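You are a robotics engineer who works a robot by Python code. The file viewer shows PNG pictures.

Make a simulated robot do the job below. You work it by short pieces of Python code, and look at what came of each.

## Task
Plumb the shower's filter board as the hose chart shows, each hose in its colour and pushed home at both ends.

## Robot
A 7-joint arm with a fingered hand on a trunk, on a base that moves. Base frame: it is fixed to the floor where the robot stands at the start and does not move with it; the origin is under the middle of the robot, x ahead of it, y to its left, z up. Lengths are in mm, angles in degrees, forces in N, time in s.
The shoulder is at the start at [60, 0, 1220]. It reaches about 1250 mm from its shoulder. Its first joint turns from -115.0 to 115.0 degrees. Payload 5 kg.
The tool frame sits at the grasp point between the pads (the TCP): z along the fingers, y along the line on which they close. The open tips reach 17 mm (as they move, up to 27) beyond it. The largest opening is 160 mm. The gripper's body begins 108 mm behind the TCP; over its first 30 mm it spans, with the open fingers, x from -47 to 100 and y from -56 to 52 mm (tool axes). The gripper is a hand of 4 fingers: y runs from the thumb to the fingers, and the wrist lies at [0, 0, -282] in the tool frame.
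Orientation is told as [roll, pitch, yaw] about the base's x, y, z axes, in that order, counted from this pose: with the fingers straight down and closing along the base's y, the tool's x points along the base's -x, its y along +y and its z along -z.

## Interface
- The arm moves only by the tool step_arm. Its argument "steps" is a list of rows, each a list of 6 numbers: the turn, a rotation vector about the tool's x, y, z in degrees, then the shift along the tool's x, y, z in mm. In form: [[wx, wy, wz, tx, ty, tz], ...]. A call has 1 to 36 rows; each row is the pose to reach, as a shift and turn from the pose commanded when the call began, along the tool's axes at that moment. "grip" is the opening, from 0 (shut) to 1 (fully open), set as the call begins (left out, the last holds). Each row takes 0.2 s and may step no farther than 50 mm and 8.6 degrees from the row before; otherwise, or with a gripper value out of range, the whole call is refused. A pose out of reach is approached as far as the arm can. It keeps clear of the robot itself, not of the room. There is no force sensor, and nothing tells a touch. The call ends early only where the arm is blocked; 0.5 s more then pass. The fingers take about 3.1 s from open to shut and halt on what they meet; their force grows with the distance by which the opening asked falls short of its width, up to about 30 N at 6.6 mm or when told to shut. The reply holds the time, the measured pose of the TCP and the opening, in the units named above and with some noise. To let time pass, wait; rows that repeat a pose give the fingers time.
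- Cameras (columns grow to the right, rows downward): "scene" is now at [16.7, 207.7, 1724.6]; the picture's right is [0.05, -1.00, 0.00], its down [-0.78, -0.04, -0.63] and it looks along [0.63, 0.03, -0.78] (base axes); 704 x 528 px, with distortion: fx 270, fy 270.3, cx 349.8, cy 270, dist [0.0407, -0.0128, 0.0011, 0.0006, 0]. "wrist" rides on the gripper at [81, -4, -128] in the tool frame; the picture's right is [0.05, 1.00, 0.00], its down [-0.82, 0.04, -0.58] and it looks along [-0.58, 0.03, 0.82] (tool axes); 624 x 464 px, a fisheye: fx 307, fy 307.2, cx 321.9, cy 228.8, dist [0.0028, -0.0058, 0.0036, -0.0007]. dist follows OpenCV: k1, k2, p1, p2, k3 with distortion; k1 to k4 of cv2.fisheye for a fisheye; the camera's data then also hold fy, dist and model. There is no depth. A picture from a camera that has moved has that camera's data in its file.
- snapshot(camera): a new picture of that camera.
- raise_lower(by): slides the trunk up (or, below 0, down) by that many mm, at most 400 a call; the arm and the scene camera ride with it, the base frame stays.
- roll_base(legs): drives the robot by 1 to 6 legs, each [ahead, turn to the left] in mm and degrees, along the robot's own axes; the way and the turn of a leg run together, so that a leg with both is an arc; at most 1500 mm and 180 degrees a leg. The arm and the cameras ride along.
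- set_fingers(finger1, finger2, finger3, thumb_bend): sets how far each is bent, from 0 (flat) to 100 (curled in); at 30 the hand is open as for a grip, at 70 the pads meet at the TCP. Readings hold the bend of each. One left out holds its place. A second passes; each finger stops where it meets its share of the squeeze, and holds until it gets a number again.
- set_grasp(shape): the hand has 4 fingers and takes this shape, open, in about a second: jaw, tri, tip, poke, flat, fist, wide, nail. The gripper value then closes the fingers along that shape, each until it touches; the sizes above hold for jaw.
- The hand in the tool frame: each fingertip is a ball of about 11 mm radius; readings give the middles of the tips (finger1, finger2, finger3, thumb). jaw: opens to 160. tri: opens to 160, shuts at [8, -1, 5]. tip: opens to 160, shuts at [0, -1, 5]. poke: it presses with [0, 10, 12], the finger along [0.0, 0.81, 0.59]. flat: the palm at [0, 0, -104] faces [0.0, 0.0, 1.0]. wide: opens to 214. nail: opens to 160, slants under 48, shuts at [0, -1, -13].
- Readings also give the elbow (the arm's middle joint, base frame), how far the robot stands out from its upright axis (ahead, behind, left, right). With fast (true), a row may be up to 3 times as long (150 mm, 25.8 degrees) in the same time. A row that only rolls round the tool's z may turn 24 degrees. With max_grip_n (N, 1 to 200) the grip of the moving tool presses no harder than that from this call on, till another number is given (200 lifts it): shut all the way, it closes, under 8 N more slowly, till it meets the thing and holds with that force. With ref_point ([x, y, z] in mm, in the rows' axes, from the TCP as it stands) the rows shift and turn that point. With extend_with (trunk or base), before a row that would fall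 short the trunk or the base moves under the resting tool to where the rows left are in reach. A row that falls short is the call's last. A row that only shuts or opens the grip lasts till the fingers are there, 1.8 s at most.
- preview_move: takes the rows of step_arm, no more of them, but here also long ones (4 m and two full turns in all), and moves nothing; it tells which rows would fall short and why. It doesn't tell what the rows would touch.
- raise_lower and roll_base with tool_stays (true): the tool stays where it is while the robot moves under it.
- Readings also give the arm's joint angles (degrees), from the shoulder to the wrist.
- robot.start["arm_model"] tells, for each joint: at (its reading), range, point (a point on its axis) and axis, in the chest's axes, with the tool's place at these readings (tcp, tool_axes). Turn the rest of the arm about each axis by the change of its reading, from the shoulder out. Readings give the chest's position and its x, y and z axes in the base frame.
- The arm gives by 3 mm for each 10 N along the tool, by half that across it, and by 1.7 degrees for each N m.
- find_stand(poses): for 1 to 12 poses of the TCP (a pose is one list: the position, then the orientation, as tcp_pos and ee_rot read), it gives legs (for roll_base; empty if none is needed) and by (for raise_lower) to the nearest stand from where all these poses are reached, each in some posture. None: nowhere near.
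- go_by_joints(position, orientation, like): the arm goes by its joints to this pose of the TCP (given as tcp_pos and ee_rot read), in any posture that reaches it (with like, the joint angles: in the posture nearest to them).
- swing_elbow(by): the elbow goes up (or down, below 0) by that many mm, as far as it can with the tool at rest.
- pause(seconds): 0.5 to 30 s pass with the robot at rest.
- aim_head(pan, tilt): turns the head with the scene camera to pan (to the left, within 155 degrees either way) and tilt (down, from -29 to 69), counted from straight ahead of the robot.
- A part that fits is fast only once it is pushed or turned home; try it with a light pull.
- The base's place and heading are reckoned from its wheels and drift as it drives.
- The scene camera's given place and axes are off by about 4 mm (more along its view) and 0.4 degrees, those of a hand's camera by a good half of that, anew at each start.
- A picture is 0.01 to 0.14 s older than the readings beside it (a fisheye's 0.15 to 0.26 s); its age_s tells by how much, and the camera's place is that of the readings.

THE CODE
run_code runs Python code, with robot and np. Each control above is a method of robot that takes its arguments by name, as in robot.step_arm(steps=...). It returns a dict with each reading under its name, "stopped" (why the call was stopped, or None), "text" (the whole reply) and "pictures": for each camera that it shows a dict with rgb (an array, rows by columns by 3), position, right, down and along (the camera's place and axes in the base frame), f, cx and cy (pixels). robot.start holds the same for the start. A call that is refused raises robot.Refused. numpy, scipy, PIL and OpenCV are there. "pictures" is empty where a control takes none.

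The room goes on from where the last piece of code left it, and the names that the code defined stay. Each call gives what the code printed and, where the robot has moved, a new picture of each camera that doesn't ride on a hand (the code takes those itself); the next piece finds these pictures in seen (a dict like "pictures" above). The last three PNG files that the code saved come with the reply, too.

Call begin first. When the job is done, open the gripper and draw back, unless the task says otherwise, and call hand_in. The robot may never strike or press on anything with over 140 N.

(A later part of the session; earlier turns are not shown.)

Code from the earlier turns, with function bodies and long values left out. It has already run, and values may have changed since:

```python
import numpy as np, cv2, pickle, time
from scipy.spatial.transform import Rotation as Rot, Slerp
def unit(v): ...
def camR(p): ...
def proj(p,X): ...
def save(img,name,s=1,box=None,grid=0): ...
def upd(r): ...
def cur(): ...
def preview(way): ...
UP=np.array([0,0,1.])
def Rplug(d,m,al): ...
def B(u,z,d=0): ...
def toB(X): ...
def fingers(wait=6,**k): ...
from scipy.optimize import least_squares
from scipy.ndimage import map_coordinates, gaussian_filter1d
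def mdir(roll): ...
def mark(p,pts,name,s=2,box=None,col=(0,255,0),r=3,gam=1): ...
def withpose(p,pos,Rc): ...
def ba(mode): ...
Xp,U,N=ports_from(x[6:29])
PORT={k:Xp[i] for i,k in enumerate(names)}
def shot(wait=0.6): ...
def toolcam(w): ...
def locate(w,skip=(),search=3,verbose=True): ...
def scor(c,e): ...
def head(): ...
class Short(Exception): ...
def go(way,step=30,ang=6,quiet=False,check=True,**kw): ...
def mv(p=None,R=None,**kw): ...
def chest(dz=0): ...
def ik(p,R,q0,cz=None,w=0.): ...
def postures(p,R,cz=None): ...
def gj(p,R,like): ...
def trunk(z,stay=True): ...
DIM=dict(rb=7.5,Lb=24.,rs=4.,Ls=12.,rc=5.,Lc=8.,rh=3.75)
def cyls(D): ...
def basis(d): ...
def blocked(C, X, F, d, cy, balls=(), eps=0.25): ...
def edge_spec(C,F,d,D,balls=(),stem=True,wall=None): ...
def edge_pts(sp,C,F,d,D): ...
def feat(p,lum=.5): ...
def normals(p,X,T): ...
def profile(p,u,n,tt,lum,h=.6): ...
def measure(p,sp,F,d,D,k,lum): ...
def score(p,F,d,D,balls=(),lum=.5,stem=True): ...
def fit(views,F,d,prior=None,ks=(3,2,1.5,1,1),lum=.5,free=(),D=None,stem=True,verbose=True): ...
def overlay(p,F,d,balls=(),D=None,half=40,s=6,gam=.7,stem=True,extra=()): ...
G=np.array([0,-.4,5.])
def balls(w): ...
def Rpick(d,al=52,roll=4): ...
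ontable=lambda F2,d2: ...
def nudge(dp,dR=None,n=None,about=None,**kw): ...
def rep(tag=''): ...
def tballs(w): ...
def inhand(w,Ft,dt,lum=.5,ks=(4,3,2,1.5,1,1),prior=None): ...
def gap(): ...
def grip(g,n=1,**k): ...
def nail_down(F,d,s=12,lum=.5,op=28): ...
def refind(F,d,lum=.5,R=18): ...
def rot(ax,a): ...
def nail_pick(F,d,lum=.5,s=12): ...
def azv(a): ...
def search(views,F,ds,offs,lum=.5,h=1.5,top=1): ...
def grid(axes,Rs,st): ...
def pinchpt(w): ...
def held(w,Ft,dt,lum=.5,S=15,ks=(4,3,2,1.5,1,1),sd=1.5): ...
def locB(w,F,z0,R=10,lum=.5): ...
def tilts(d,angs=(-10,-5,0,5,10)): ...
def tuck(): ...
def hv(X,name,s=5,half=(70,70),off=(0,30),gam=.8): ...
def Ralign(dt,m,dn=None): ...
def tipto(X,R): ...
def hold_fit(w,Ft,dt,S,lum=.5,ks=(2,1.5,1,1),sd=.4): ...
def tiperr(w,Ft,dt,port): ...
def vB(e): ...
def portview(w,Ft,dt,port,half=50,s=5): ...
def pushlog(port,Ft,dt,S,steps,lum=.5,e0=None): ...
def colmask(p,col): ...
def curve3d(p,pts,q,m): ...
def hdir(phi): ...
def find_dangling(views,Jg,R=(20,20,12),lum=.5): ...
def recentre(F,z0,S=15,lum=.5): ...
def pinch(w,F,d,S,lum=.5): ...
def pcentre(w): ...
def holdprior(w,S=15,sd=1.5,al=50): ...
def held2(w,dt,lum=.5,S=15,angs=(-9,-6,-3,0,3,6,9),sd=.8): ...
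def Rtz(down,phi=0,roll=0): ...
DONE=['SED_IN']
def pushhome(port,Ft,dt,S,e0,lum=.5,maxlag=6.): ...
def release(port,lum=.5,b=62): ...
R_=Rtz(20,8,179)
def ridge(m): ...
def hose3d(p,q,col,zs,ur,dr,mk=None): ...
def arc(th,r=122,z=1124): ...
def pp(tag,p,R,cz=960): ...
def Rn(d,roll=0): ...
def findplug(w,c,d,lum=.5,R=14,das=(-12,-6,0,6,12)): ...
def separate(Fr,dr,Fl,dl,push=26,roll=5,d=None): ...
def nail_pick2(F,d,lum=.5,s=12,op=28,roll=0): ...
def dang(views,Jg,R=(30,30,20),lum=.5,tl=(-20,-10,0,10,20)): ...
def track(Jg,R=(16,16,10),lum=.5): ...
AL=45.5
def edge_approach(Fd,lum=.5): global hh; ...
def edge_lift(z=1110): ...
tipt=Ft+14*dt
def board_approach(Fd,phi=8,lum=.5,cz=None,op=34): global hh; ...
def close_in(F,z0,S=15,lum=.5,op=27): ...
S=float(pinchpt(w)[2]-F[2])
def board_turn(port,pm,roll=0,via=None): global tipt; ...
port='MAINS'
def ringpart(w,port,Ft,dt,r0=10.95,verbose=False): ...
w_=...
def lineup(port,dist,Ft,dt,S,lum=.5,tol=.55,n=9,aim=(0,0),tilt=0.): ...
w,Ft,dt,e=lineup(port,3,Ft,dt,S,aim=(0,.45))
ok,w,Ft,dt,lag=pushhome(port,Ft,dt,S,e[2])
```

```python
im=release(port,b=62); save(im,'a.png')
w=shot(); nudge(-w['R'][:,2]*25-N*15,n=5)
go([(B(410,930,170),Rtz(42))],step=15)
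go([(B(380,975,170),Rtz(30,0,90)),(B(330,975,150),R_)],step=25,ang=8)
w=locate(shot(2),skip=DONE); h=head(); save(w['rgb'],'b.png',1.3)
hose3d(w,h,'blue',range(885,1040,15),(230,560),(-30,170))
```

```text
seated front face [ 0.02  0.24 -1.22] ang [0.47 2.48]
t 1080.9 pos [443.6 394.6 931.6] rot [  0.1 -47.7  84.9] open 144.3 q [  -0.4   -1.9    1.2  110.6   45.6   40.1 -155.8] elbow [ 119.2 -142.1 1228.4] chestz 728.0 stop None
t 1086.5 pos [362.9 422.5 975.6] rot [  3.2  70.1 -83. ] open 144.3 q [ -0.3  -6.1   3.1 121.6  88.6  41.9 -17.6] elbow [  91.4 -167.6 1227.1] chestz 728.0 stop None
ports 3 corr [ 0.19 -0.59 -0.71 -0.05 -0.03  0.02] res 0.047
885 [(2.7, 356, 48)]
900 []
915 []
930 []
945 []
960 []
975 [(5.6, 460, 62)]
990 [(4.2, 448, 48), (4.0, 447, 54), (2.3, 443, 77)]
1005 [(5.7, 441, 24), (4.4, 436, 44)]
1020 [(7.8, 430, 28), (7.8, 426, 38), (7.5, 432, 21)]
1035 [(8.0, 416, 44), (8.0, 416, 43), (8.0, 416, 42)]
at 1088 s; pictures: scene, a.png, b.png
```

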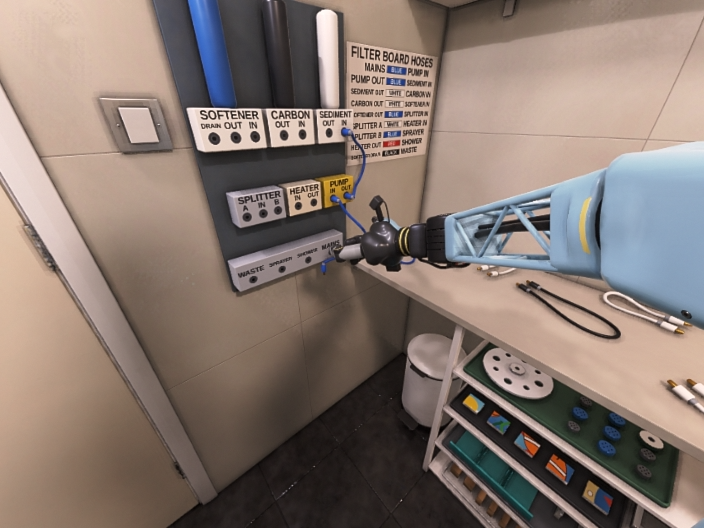

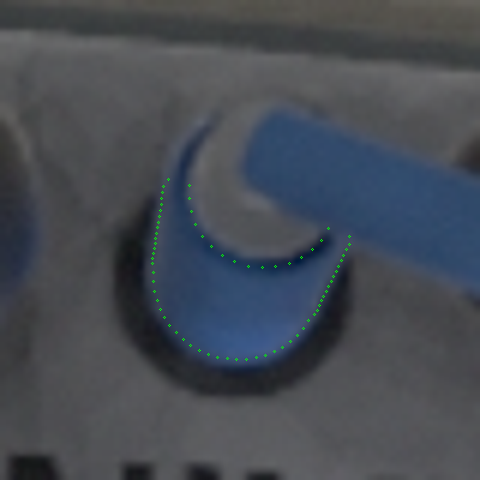

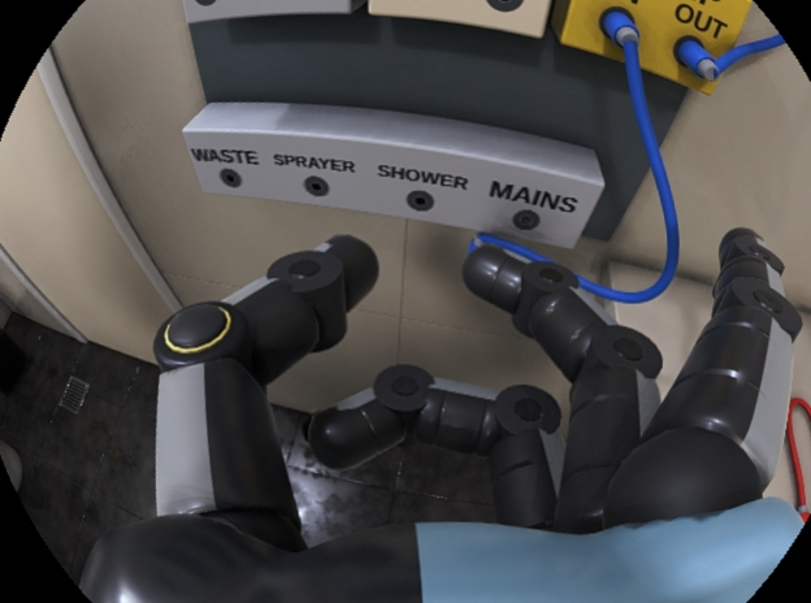

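```python
DONE.remove('MAINS')
Fd,dd=dang([w,h],B(356,872,48),R=(16,20,10),tl=(0,))
for phi in (-8,0):
  for cz in (660,730):
    Rg=Rplug(-UP,-hdir(phi),AL)
    for q3 in (-20,0,20):
        q,e=ik(Fd+UP*15,Rg,np.array([-5+q3*.7,12,q3,105,-135,-40,-165.]),cz,.01); print(phi,cz,q.round(0),round(e,1))
q,e=ik(PORT['MAINS']-N*18,Rtz(45.5),np.array([-5,12,0,105,-140,-40,40.]),730,.01); print(q.round(0),e)
q,e=ik(B(370,900,100),Rtz(18,0,179),np.array([-5,12,0,105,-100,-40,-170.]),730,.01); print(q.round(0),e)
```

```text
fit F [380.19 528.64 852.61] d [0.062, 0.124, -0.99] n 176 med px 0.083 {}
score 4.67 F [336.87 852.61  43.07] joint [335.21 884.3   47.19] d [ 0.05 -0.13 -0.99]
-8 660 [ -37.    6.  -19.  101. -157.  -31. -119.] 0.0
-8 660 [ -20.    6.   -1.  101. -161.  -30. -115.] 0.0
-8 660 [ -10.    6.   10.  101. -164.  -30. -113.] 0.0
-8 730 [ -38.    8.  -21.  107. -148.  -24. -129.] 0.0
-8 730 [ -23.    8.   -4.  107. -154.  -23. -124.] 0.0
-8 730 [ -10.    8.   11.  107. -159.  -22. -119.] 0.0
0 660 [ -32.    7.  -17.   99. -146.  -36. -135.] 0.0
0 660 [ -16.    7.    1.   99. -150.  -35. -133.] 0.0
0 660 [  -1.    7.   17.   99. -154.  -34. -130.] 0.0
0 730 [ -31.    9.  -16.  106. -137.  -29. -146.] 0.0
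0 730 [ -16.    9.    1.  106. -142.  -28. -142.] 0.0
0 730 [  -2.    9.   16.  106. -147.  -26. -137.] 0.0
[ -10.   14.    2.   97. -145.  -33.   38.] 0.0002975431416047966
[  67.   41.   99.  124. -139.   12. -172.] 0.005234152277309417
at 1088 s; pictures: none, as the robot has not moved
```

```python
mv(B(460,1010,215),Rtz(35,0,179))
upd(robot.set_grasp(shape='tip')); grip(34/160,3,max_grip_n=200)
hh=hdir(-4); Rg=Rplug(-UP,-hh,AL)
gj(B(420,980,190),Rg,[-5,2,0,110,-140,-35,-135])
mv(B(350,925,120),Rg)
w=locate(shot(1.5),skip=DONE); h=head()
Fd,dd=dang([w,h],B(352,874,45),R=(20,20,12),tl=(0,))
save(mark(w,[Fd,Fd-32*dd],None,1),'b.png',1.3)
hose3d(w,h,'blue',range(870,1040,15),(330,560),(-30,120))
```

```text
t 1090.1 pos [ 490.3  348.2 1010.8] rot [  0.9  55.1 -93.2] open 144.3 q [  6.9  -4.3  -1.3 106.8  54.3  49.2  13.9] elbow [ 105.6 -157.1 1230.2] chestz 728.0 stop None
t 1101.0 pos [450.9 376.1 980.6] rot [  0.1  45.5 -98.5] open 34.5 q [  -0.8   -4.3    0.5  106.1 -144.4  -44.2 -143.2] elbow [ 102.9 -156.3 1230.5] chestz 728.2 stop None
t 1102.3 pos [389.1 449.8 924.8] rot [  0.1  45.3 -98.8] open 34.5 q [  -5.7   -0.9    7.1  109.5 -148.3  -32.5 -134.3] elbow [ 120.5 -130.  1226.5] chestz 728.2 stop None
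ports 4 corr [-0.74 -0.56 -0.89 -0.04 -0.    0.04] res 0.03
fit F [409.93 553.15 849.97] d [0.021, 0.109, -0.994] n 174 med px 0.423 {}
score 6.33 F [364.56 849.97  16.26] joint [364.16 881.77  19.79] d [ 0.01 -0.11 -0.99]
870 []
885 []
900 []
915 []
930 []
945 []
960 []
975 [(2.6, 482, -4)]
990 [(4.1, 458, 22), (3.9, 456, 29)]
1005 [(4.1, 436, 47), (3.6, 433, 57)]
1020 []
1035 []
at 1104 s; pictures: scene, b.png
```

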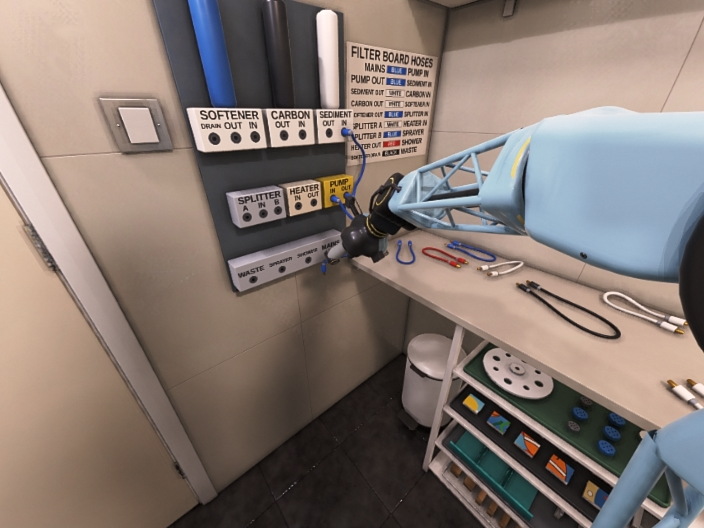

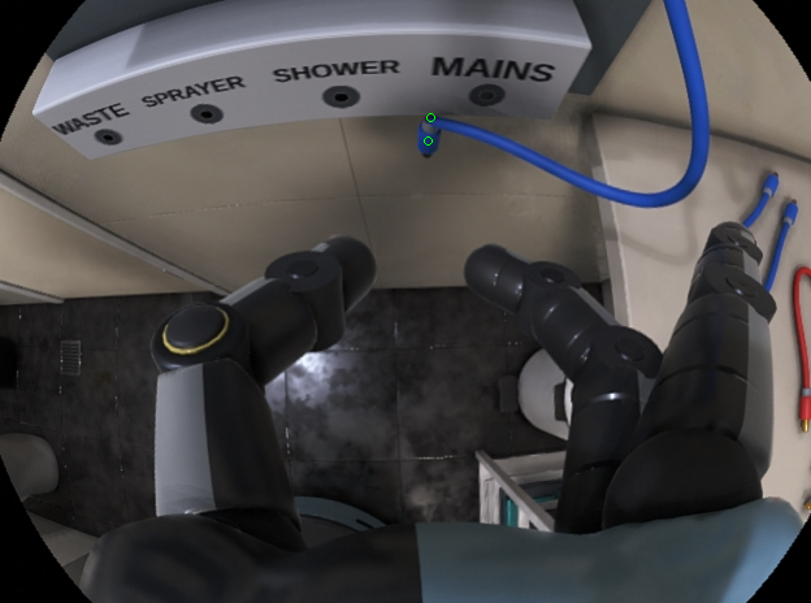

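```python
mv(B(470,975,135),Rg)
w2=locate(shot(1.),skip=DONE); save(w2['rgb'],'b.png',1.3)
hose3d(w,w2,'blue',range(870,990,10),(330,560),(-30,120))
```

```text
t 1105.1 pos [503.6 427.7 975.6] rot [ -0.2  45.3 -98.2] open 34.5 q [   0.5    4.3    1.4   97.1 -144.2  -45.2 -143.8] elbow [ 153.9 -104.6 1225.3] chestz 728.2 stop None
ports 3 corr [-0.21 -1.32 -0.38 -0.05  0.02  0.01] res 0.032
870 [(7.9, 482, 61), (7.4, 382, 19), (7.2, 407, 29)]
880 [(7.7, 480, 67), (7.5, 446, 57), (7.4, 454, 61)]
890 [(7.5, 474, 72), (7.3, 461, 69), (7.2, 388, 36)]
900 [(7.3, 476, 77), (7.0, 391, 45)]
910 [(6.9, 478, 80), (6.9, 471, 81), (5.2, 394, 52)]
920 [(6.8, 479, 82), (6.5, 470, 85)]
930 [(6.3, 479, 82), (6.3, 467, 88)]
940 [(6.5, 477, 81), (6.1, 462, 91)]
950 [(6.6, 473, 78), (5.6, 458, 94)]
960 [(6.8, 468, 74), (5.1, 453, 96)]
970 [(7.2, 462, 70), (4.9, 448, 97)]
980 [(7.4, 455, 64), (4.5, 442, 97), (3.6, 471, 110)]
at 1106 s; pictures: scene, b.png
```

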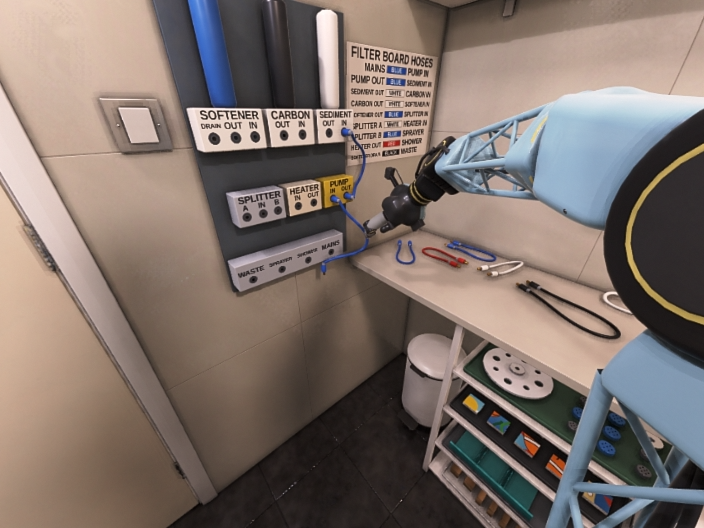

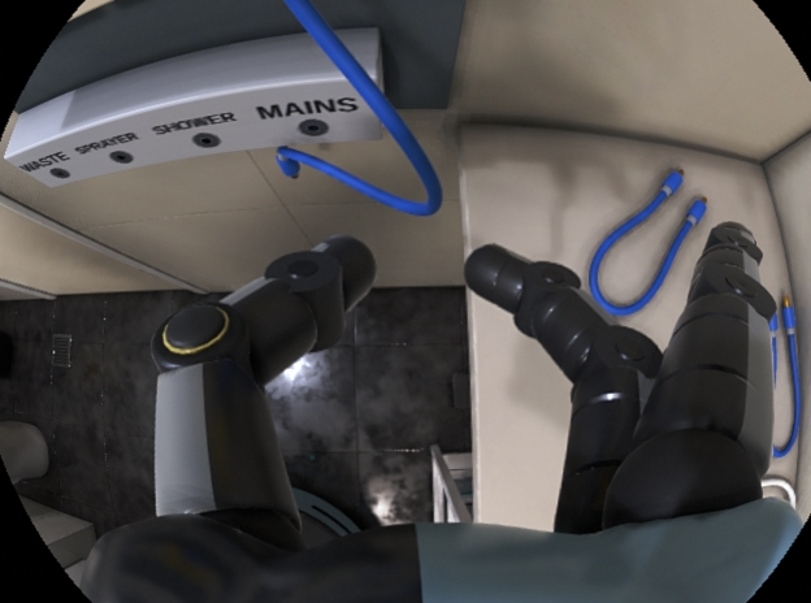

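```python
fingers(finger2=70,thumb_bend=70)
hp=lambda t:B(414+82*np.cos(np.radians(t)),928,32+18+82*np.sin(np.radians(t)))
go([(B(474,928,125),Rg)]+[(hp(t),Rg) for t in (37,25,12,0,-10,-17)],step=5)
upd(robot.pause(seconds=1.5))
go([(B(485,935,90),Rg),(B(400,930,125),Rg)],step=20)
w2=locate(shot(1.),skip=DONE)
upd(robot.set_grasp(shape='tip')); grip(34/160,3,max_grip_n=200)
mv(B(355,915,115),Rg); w=locate(shot(1.5),skip=DONE)
Fd,dd=dang([w,w2],B(356,874,45),R=(14,24,10),tl=(0,))
save(mark(w,[Fd,Fd-32*dd],None,1),'b.png',1.3)
```

```text
t 1115.0 pos [537.4 532.7 925.8] rot [ -0.6  45.6 -99. ] open 124.7 q [  -4.    16.6    1.7   87.6 -145.8  -40.  -140.1] elbow [ 217.6  -22.3 1193.9] chestz 728.2 stop None
t 1118.9 pos [435. 443. 932.] rot [  0.1  45.5 -98.6] open 124.7 q [  -4.6    1.1    3.3  106.4 -145.   -35.7 -140.2] elbow [ 133.3 -120.2 1226.7] chestz 728.2 stop None
ports 4 corr [ 0.18 -1.19 -0.87 -0.06  0.   -0.01] res 0.021
t 1123.2 pos [391.7 455.9 916.1] rot [  0.3  45.5 -98.5] open 34.4 q [  -7.1    0.1    5.7  109.6 -147.4  -31.4 -135.5] elbow [ 123.1 -123.2 1228.7] chestz 728.2 stop None
ports 4 corr [-0.14 -1.46 -0.86 -0.05  0.05 -0.01] res 0.035
fit F [404.17 509.57 820.69] d [-0.01, -0.013, -1.0] n 152 med px 0.098 {}
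score 8.15 F [362.29 820.69  60.16] joint [362.58 852.69  59.72] d [-0.01  0.01 -1.  ]
at 1125 s; pictures: scene, b.png
```

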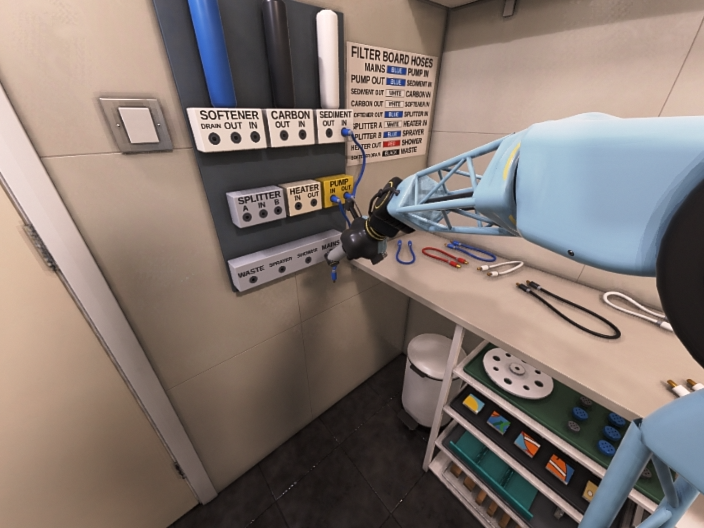

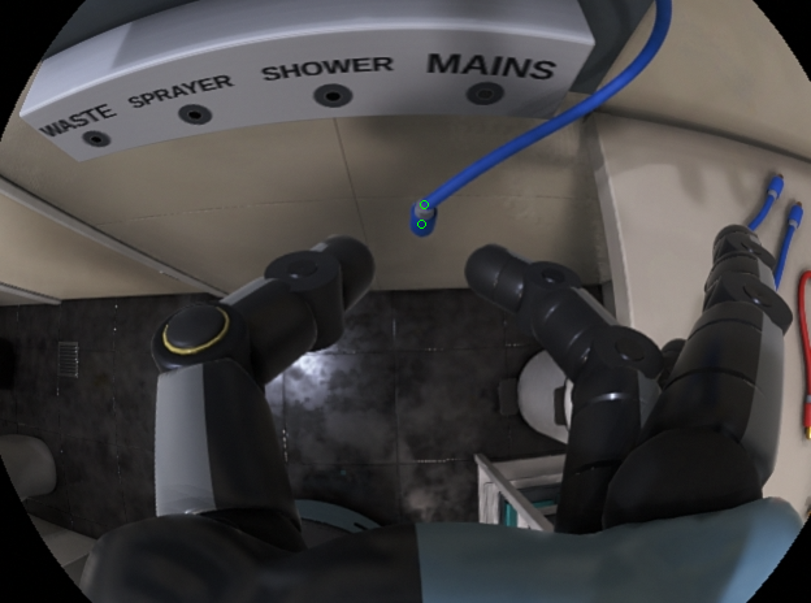

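```python
def final_approach(Fd,Rg,lum=.5):
    P=Fd+UP*15-Rg@G
    mv(P-hh*50+UP*40,Rg,quiet=True); w1=locate(shot(1.),skip=DONE,verbose=False)
    mv(P-hh*40,Rg,step=15); w2=locate(shot(1.),skip=DONE,verbose=False)
    F=find_dangling([w1,w2],Fd+UP*32,R=(12,12,6),lum=lum)
    save(np.hstack([overlay(v,F,-UP,balls(v),half=60,s=4) for v in (w1,w2)]),'c.png')
    return F
def do_pinch(F,lum=.5):
    global S,Ft,dt,w
    w,F,d=close_in(F,F[2],lum=lum); S=float(pinchpt(w)[2]-F[2]); print('S',S); im1=w['rgb']
    w,Ft,dt=pinch(w,F,d,S,lum)
    save(np.hstack([im1,w['rgb']]),'a.png',1.1)
    save(overlay(toolcam(w),Ft,dt,tballs(w),half=40,s=6),'b.png')
F=final_approach(Fd,Rg)
do_pinch(F)
```

```text
t 1127.4 pos [399.2 464.9 837.7] rot [  0.1  45.5 -98.1] open 34.4 q [  -6.4    4.4    6.4  114.7 -136.5  -24.2 -148.5] elbow [ 148.6  -95.3 1222.8] chestz 728.2 stop None
fit F [404.22 508.87 822.29] d [-0.004, -0.006, -1.0] n 156 med px 0.23 {}
score 8.69 F [362.39 822.29  60.86]
fit F [404.19 510.87 821.73] d [-0.003, -0.011, -1.0] n 72 med px 0.128 {}
fit F [405.78 510.69 821.21] d [-0.001, -0.008, -1.0] n 72 med px 0.079 {}
  err [ 0.39  0.55 -0.09]
S 15.085526170633557
tip 12.1 [26.0, 69.0, 27.0, 66.0] [[29.4, 95.2, 3.9], [0.4, 14.4, 5.4], [-30.3, 94.8, 3.7], [0.0, -17.3, 2.9]]
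   scores [np.float32(5.71), np.float32(5.71), np.float32(5.4), np.float32(5.39)]
fit F [-10.43  -1.4   14.99] d [-0.729, -0.027, 0.684] n 30 med px 0.071 {}
   alpha 46.8 yaw -1.6 s -15.1 off [ 0.38 -0.86  0.38] gap 31.8 tip [-20.63  -1.78  24.57]
at 1139 s; pictures: scene, c.png, a.png, b.png
```

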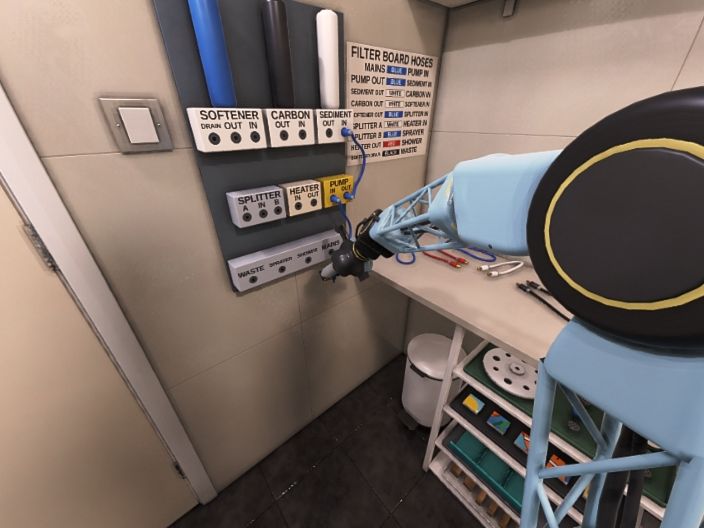

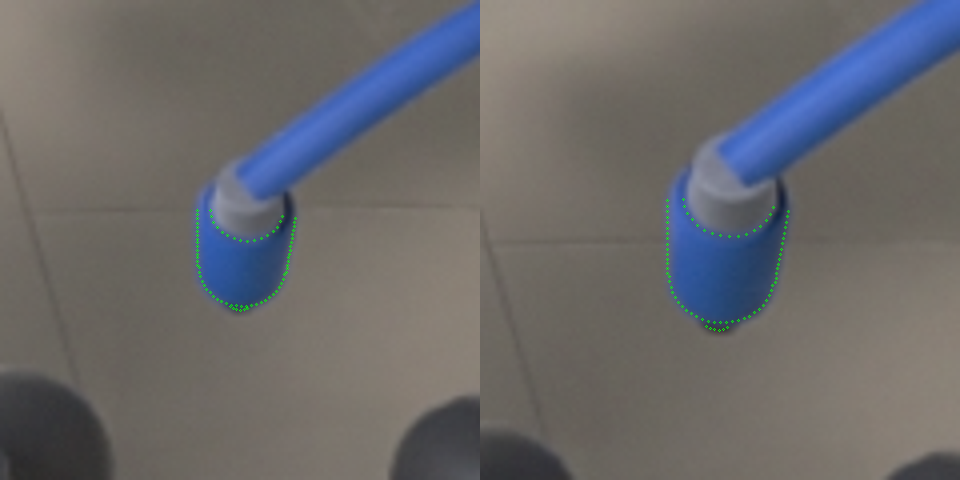

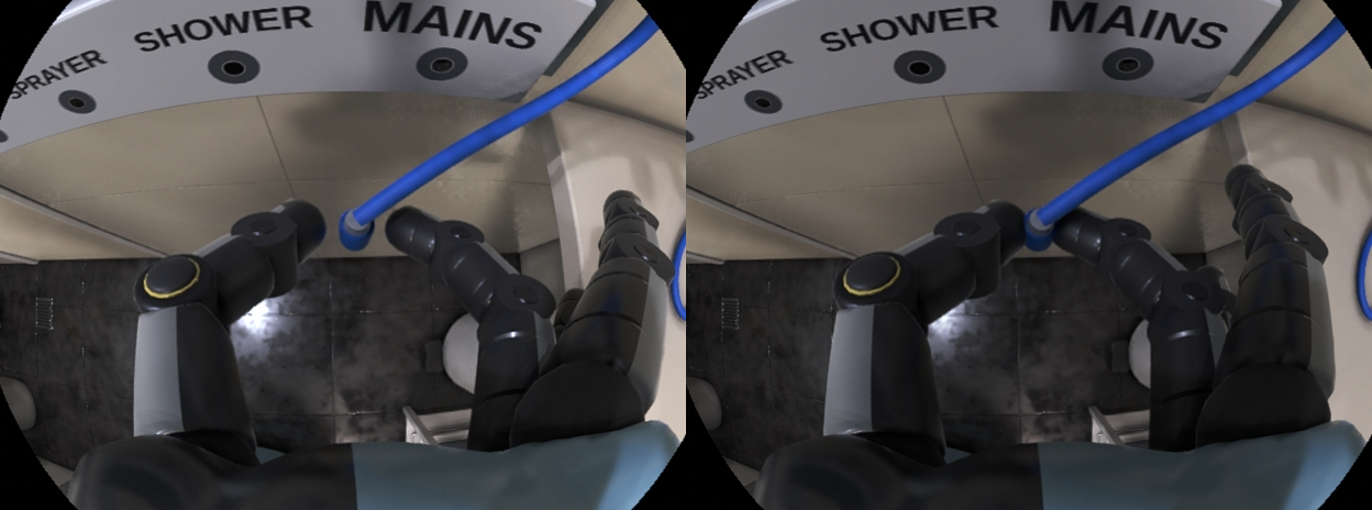

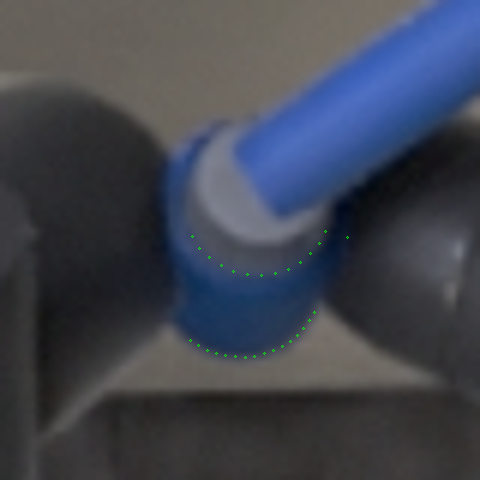

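```python
def board_turn_r(port,pm,roll=0):
    global tipt
    nudge(-N*25+UP*20,n=4); fingers(finger1=0); tuck()
    if gap()<27: raise Short('lost')
    Ri=Ralign(dt,mdir(roll)); tipt=Ft+14*dt; pe=tipto(PORT[port]-N*45,Ri)
    way=[(pm,Rtz(42,0,-175)),(pm,Rtz(42,0,-90)),((pm+pe)/2-N*8,Rtz(44,0,-40)),(pe,Ri)]
    t=preview(way); print(t[:150])
    go(way[:2],step=12,ang=7,quiet=True); w=shot(); im=w['rgb']
    go(way[2:],step=12,ang=6); w=shot(1.); save(np.hstack([im,w['rgb']]),'b.png',1.1)
    return w
w=board_turn_r(port,B(378,890,92))
Ft,dt=held2(w,dt,S=S)
w,Ft,dt,e=lineup(port,14,Ft,dt,S,tol=1.)
w,Ft,dt,e=lineup(port,3,Ft,dt,S,aim=(0,.45),tol=.65)
save(portview(w,Ft,dt,port),'a.png'); h=hv(cur()[0],'c.png',5,half=(70,70),off=(0,-10));
```

```text
fingers 133.4 [0.0, 69.0, 100.0, 66.0] [[30.5, 125.8, -15.6], [0.4, 14.4, 5.4], [-30.2, -24.9, -52.6], [0.0, -17.3, 2.9]]
every row is in reach
fingertips at the last pose, as now bent (base frame): [[311.0, 463.0, 871.0], [425.0, 494.0, 878.0], [461.0, 474.0, 942.0], [45
t 1156.1 pos [438.5 488.8 882.9] rot [ -1.9 -43.1  88.2] open 132.8 q [ -16.5    8.4   -7.7  102.9 -141.5  -36.3   32.1] elbow [ 159.1  -62.  1212.5] chestz 728.2 stop None
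   scores [np.float32(5.95), np.float32(5.95), np.float32(5.95), np.float32(5.95)]
fit F [-11.16  -1.55  14.34] d [-0.75, -0.064, 0.658] n 36 med px 0.088 {}
   alpha 48.7 yaw -3.6 s -15.3 off [ 0.08 -0.45  0.04] gap 31.8 tip [-21.66  -2.44  23.56]
  tip [ 1.53  1.01 46.39] ang [2.08 1.73] ports 1.5 gap 31.8
  tip [-0.19  0.48 14.23] ang [0.74 0.63] ports 0.5 gap 31.8
  tip [-0.24  0.53 14.29] ang [0.7  0.72] ports 0.5 gap 31.8
  tip [0.24 1.31 3.05] ang [0.12 0.75] ports 0.5 gap 31.8
  tip [0.18 1.22 3.05] ang [0.17 0.75] ports 0.5 gap 31.8
  tip [0.57 0.21 1.86] ang [0.03 0.64] ports 0.5 gap 31.8
at 1163 s; pictures: scene, b.png, a.png, c.png
```

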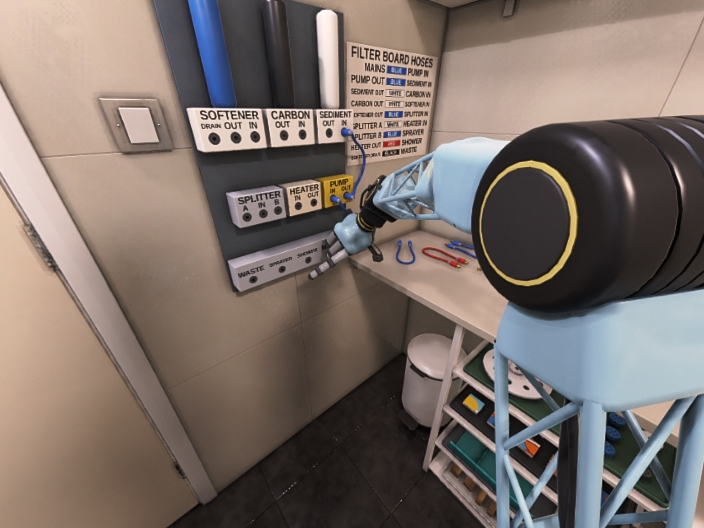

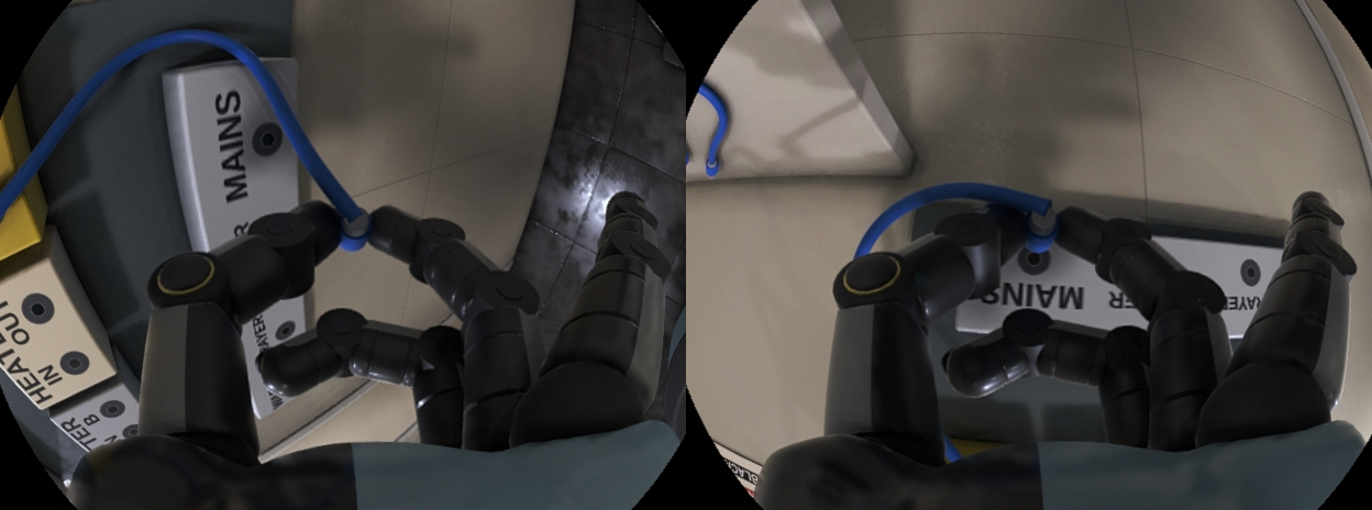

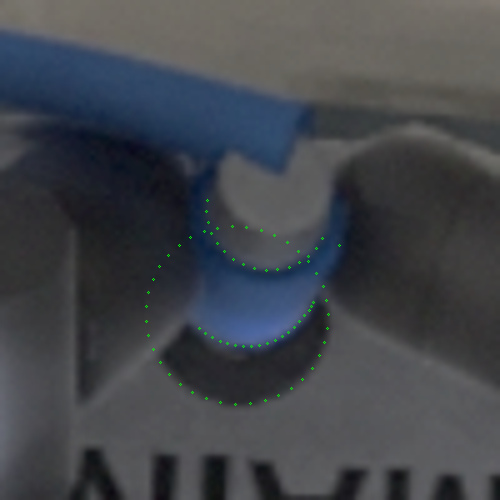

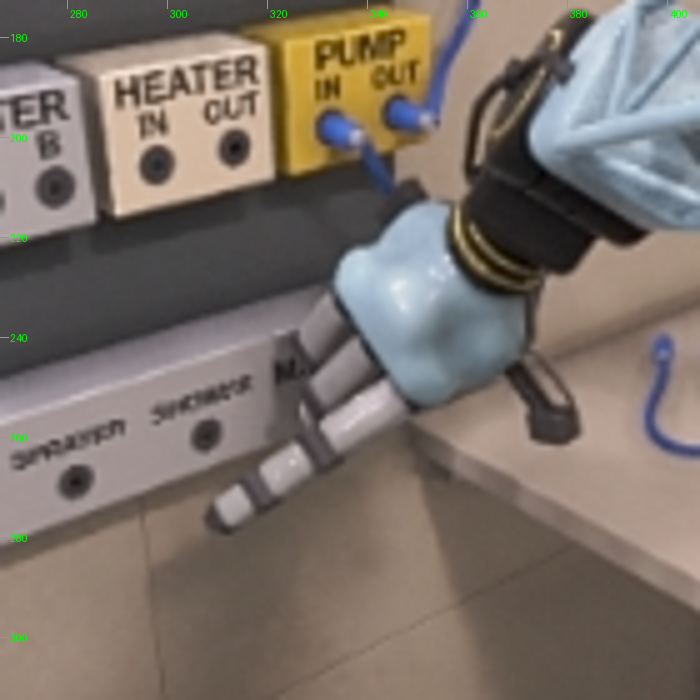

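```python
ok,w,Ft,dt,lag=pushhome(port,Ft,dt,S,e[2]); print(ok)
def leave(port,side=0,up=42):
    ims=[shot()['rgb']]
    nudge(UP*up/2-N*2,n=4); ims.append(shot()['rgb'])
    nudge(UP*up/2-N*2+U*side,n=4); ims.append(shot()['rgb'])
    return ims
if ok:
    im=release(port,b=62); save(im,'c.png')
    ims=leave(port,side=-15); save(np.hstack(ims),'b.png',.8)
```

```text
cmd 3.0 lag 1.0 hand [ 0.63  0.72 -0.16] seen [ 0.64  0.76 -0.15] ang [0.08 0.59] gap 31.8 np None
  cmd 6.0 lag 0.1 hand [ 0.35  0.66 -4.09] seen [ 0.24  1.25 -4.15] ang [0.19 1.7 ] gap 31.5 np None
  cmd 9.0 lag -0.5 hand [ 0.54  1.05 -7.6 ] seen [ 0.26  1.97 -7.82] ang [0.01 2.56] gap 31.8 np None
  cmd 12.0 lag 1.2 hand [-0.08  0.82 -8.92] seen [-0.42  1.35 -8.87] ang [0.21 1.49] gap 32.1 np None
  cmd 14.0 lag 2.5 hand [-0.39  0.73 -9.61] seen [-0.53  1.21 -9.55] ang [0.67 1.5 ] gap 32.1 np None
  cmd 16.0 lag 3.4 hand [  1.83   0.79 -10.74] seen [  1.39   1.5  -10.69] ang [0.25 1.91] gap 32.1 np None
  cmd 18.0 lag 3.4 hand [  0.45   0.53 -12.75] seen [  0.05   1.21 -12.7 ] ang [0.25 1.91] gap 32.1 np None
  cmd 20.0 lag 3.6 hand [  0.23   0.08 -14.59] seen [ -0.26   0.95 -14.51] ang [0.24 2.22] gap 32.1 np None
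  cmd 22.0 lag 5.5 hand [  0.53   0.37 -14.64] seen [  0.     1.04 -14.6 ] ang [0.41 1.6 ] gap 32.1 np 1
  cmd 24.0 lag 7.4 hand [  0.85   0.22 -14.79] seen [ -0.23   1.08 -14.71] ang [-0.14  1.88] gap 32.1 np 1
  cmd 14.4 lag -2.0 hand [  0.13   0.45 -14.58] seen [ -0.23   1.58 -14.52] ang [0.7  2.61] gap 32.1 np None
  pull test: fast 0.21
True
seated front face [-0.03  0.19 -5.24] ang [0.82 3.14]
at 1187 s; pictures: scene, a.png, c.png, b.png
```

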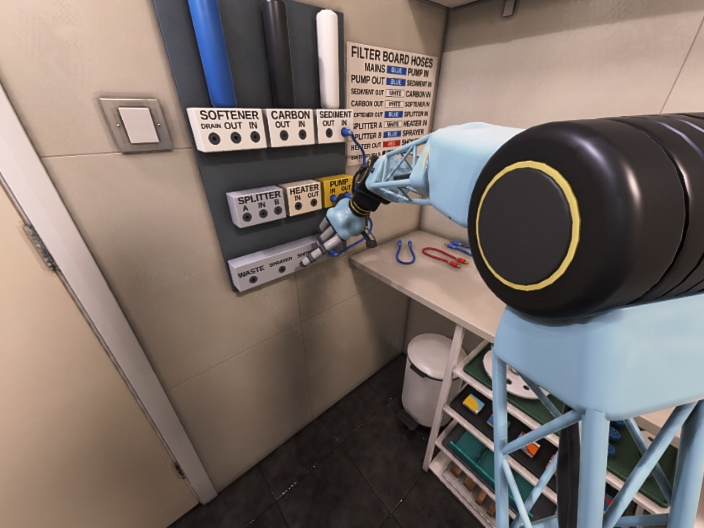

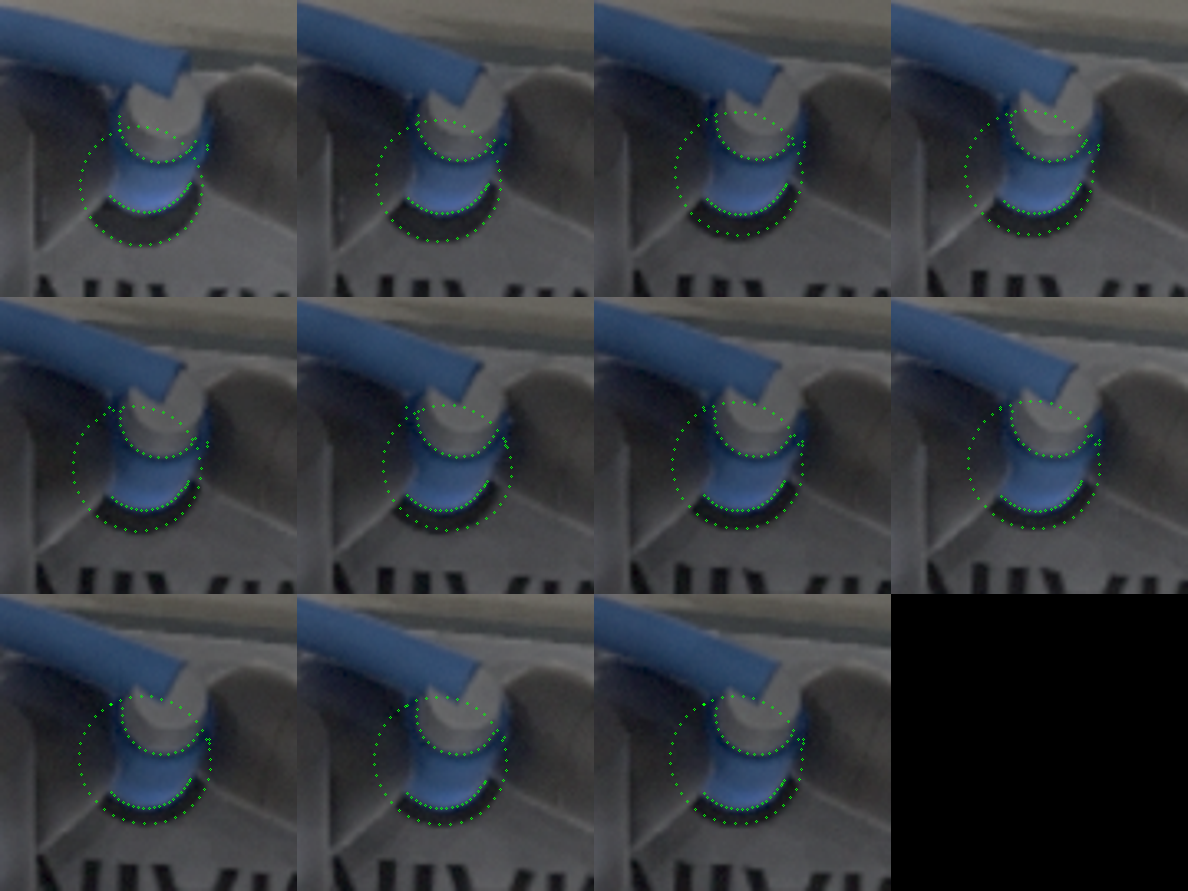

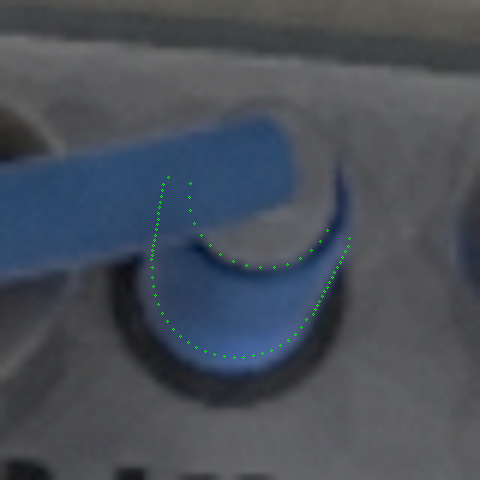

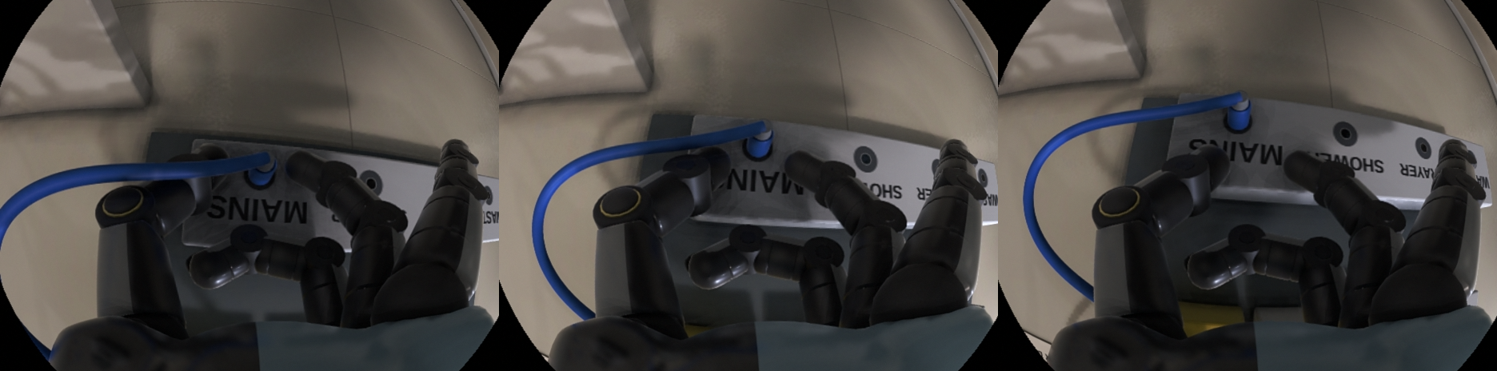

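```python
nudge(-N*50,n=5)
def seat(w,ports,lum=.5,half=28,s=5):
    ims=[]
    for k in ports:
        P=PORT[k]; lm=LUM.get(k,lum)
        pr=lambda F,d:np.r_[(F-P)@U/.15,(F-P)[2]/.15,d@U*25,d[2]*25]
        Fp,dp,_=fit([(w,balls(w))],P,N,stem=False,lum=lm,ks=(2,1.5,1,1),prior=pr,verbose=False)
        print(k,'front face',(toB(Fp)-toB(P)).round(1),'ang',np.degrees([dp@U,dp[2]]).round(1),'view angle %.0f'%np.degrees(np.arccos(unit(P-w['position'])@N)))
        ims.append(overlay(w,P,N,balls(w),half=half,s=s,stem=False,gam=.6))
    return np.hstack(ims)
LUM={}
go([(B(340,985,110),Rtz(40,-8))],step=20)
w=locate(shot(1),skip=DONE); save(w['rgb'],'a.png',1.4); save(seat(w,['MAINS','PUMP_IN','PUMP_OUT']),'b.png')
```

```text
t 1189.4 pos [375.8 462.6 983.6] rot [  0.4 -49.6  77.6] open 144.1 q [ -23.3   -3.2   -7.4  106.2 -154.8  -31.2   56.8] elbow [ 112.1 -147.4 1228.2] chestz 727.9 stop None
ports 3 corr [-0.07  0.1   0.27  0.01 -0.01  0.01] res 0.021
MAINS front face [-0.2 -0.1 -0.4] ang [0.4 2.8] view angle 30
PUMP_IN front face [-0.1 -0.1 -1.1] ang [-2.4  1.3] view angle 21
PUMP_OUT front face [-0.   0.1 -6.6] ang [-0.5 -1.2] view angle 30
at 1190 s; pictures: scene, a.png, b.png
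```

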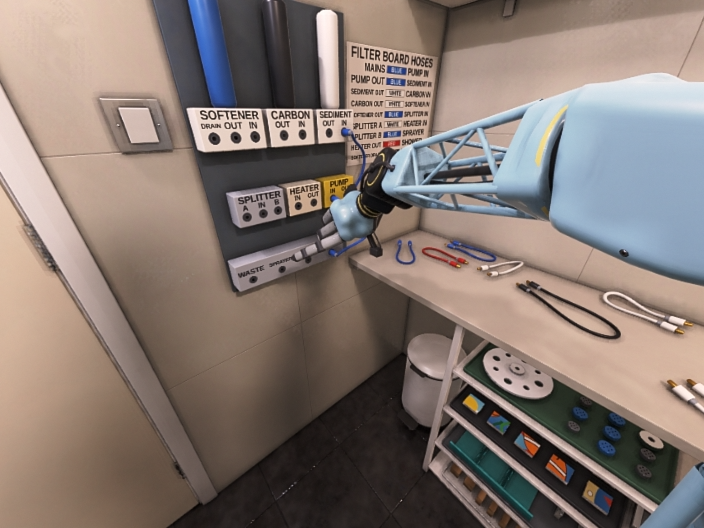

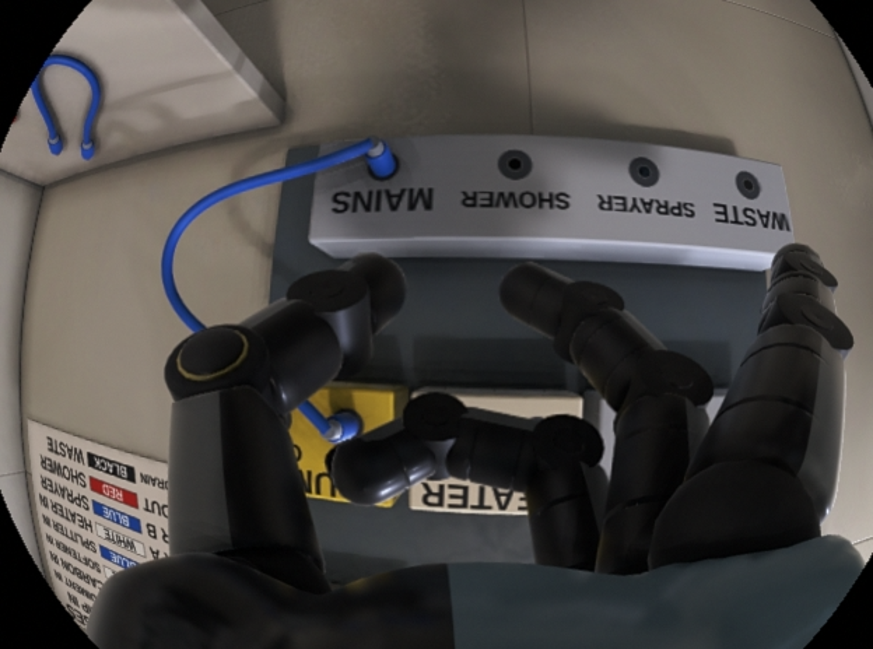

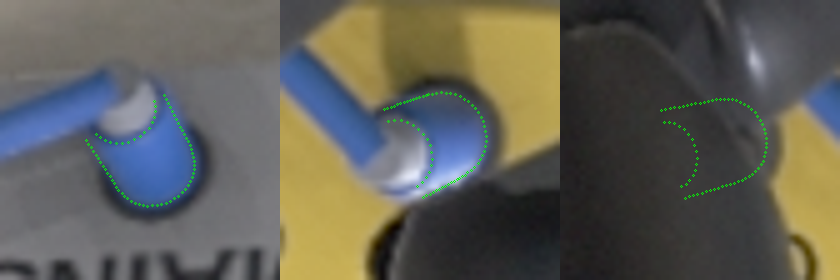

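```python
mv(B(450,1000,210),Rtz(45,-8))
upd(robot.set_grasp(shape='nail'))
trunk(960,stay=False)
d=azv(60)
gj(np.array([760,100,1020.]),Rpick(d,90,0),[20,25,0,85,0,70,-131])
mv([800,76,895],Rpick(d,90,0))
SWIVEL[0]=False
w=shot(); Fr,dr=findplug(w,[821,67],d,lum=1); Fl,dl=findplug(w,[784,86],d,lum=1)
save(w['rgb'],'a.png',1.4); save(np.hstack([overlay(w,Fr,dr,balls(w)),overlay(w,Fl,dl,balls(w))]),'b.png')
```

```text
t 1192.0 pos [ 479.4  351.3 1001.3] rot [  0.2 -45.1  77.2] open 144.1 q [ -15.7   -5.1  -16.2  103.9 -149.1  -45.6   42.1] elbow [ 110. -170. 1227.] chestz 727.9 stop None
t 1196.3 pos [ 479.6  350.8 1232.9] rot [  0.1 -45.1  77.2] open 159.9 q [ -18.5   -5.2  -18.7  103.8 -149.8  -45.4   42.7] elbow [ 109.4 -171.7 1459.9] chestz 958.8 stop None
t 1203.3 pos [ 759.7   99.1 1019.7] rot [ 0.   0.  60.1] open 159.9 q [  23.8   25.7    0.1   80.8    0.    73.4 -128.5] elbow [ 338.7  -66.6 1389.7] chestz 958.4 stop None
t 1204.8 pos [800.8  77.3 893.5] rot [ 0.1 -0.1 60. ] open 159.9 q [  26.7   33.5    0.4   84.4   -0.1   62.1 -131.2] elbow [ 396.2  -61.8 1354.1] chestz 958.4 stop None
fit F [825.75  79.77 807.72] d [0.405, 0.914, 0.011] n 142 med px 0.219 {}
   score 6.9 az 66.1
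fit F [789.14  97.   807.87] d [0.439, 0.898, 0.008] n 142 med px 0.202 {}
   score 6.7 az 64.0
at 1205 s; pictures: scene, a.png, b.png
```

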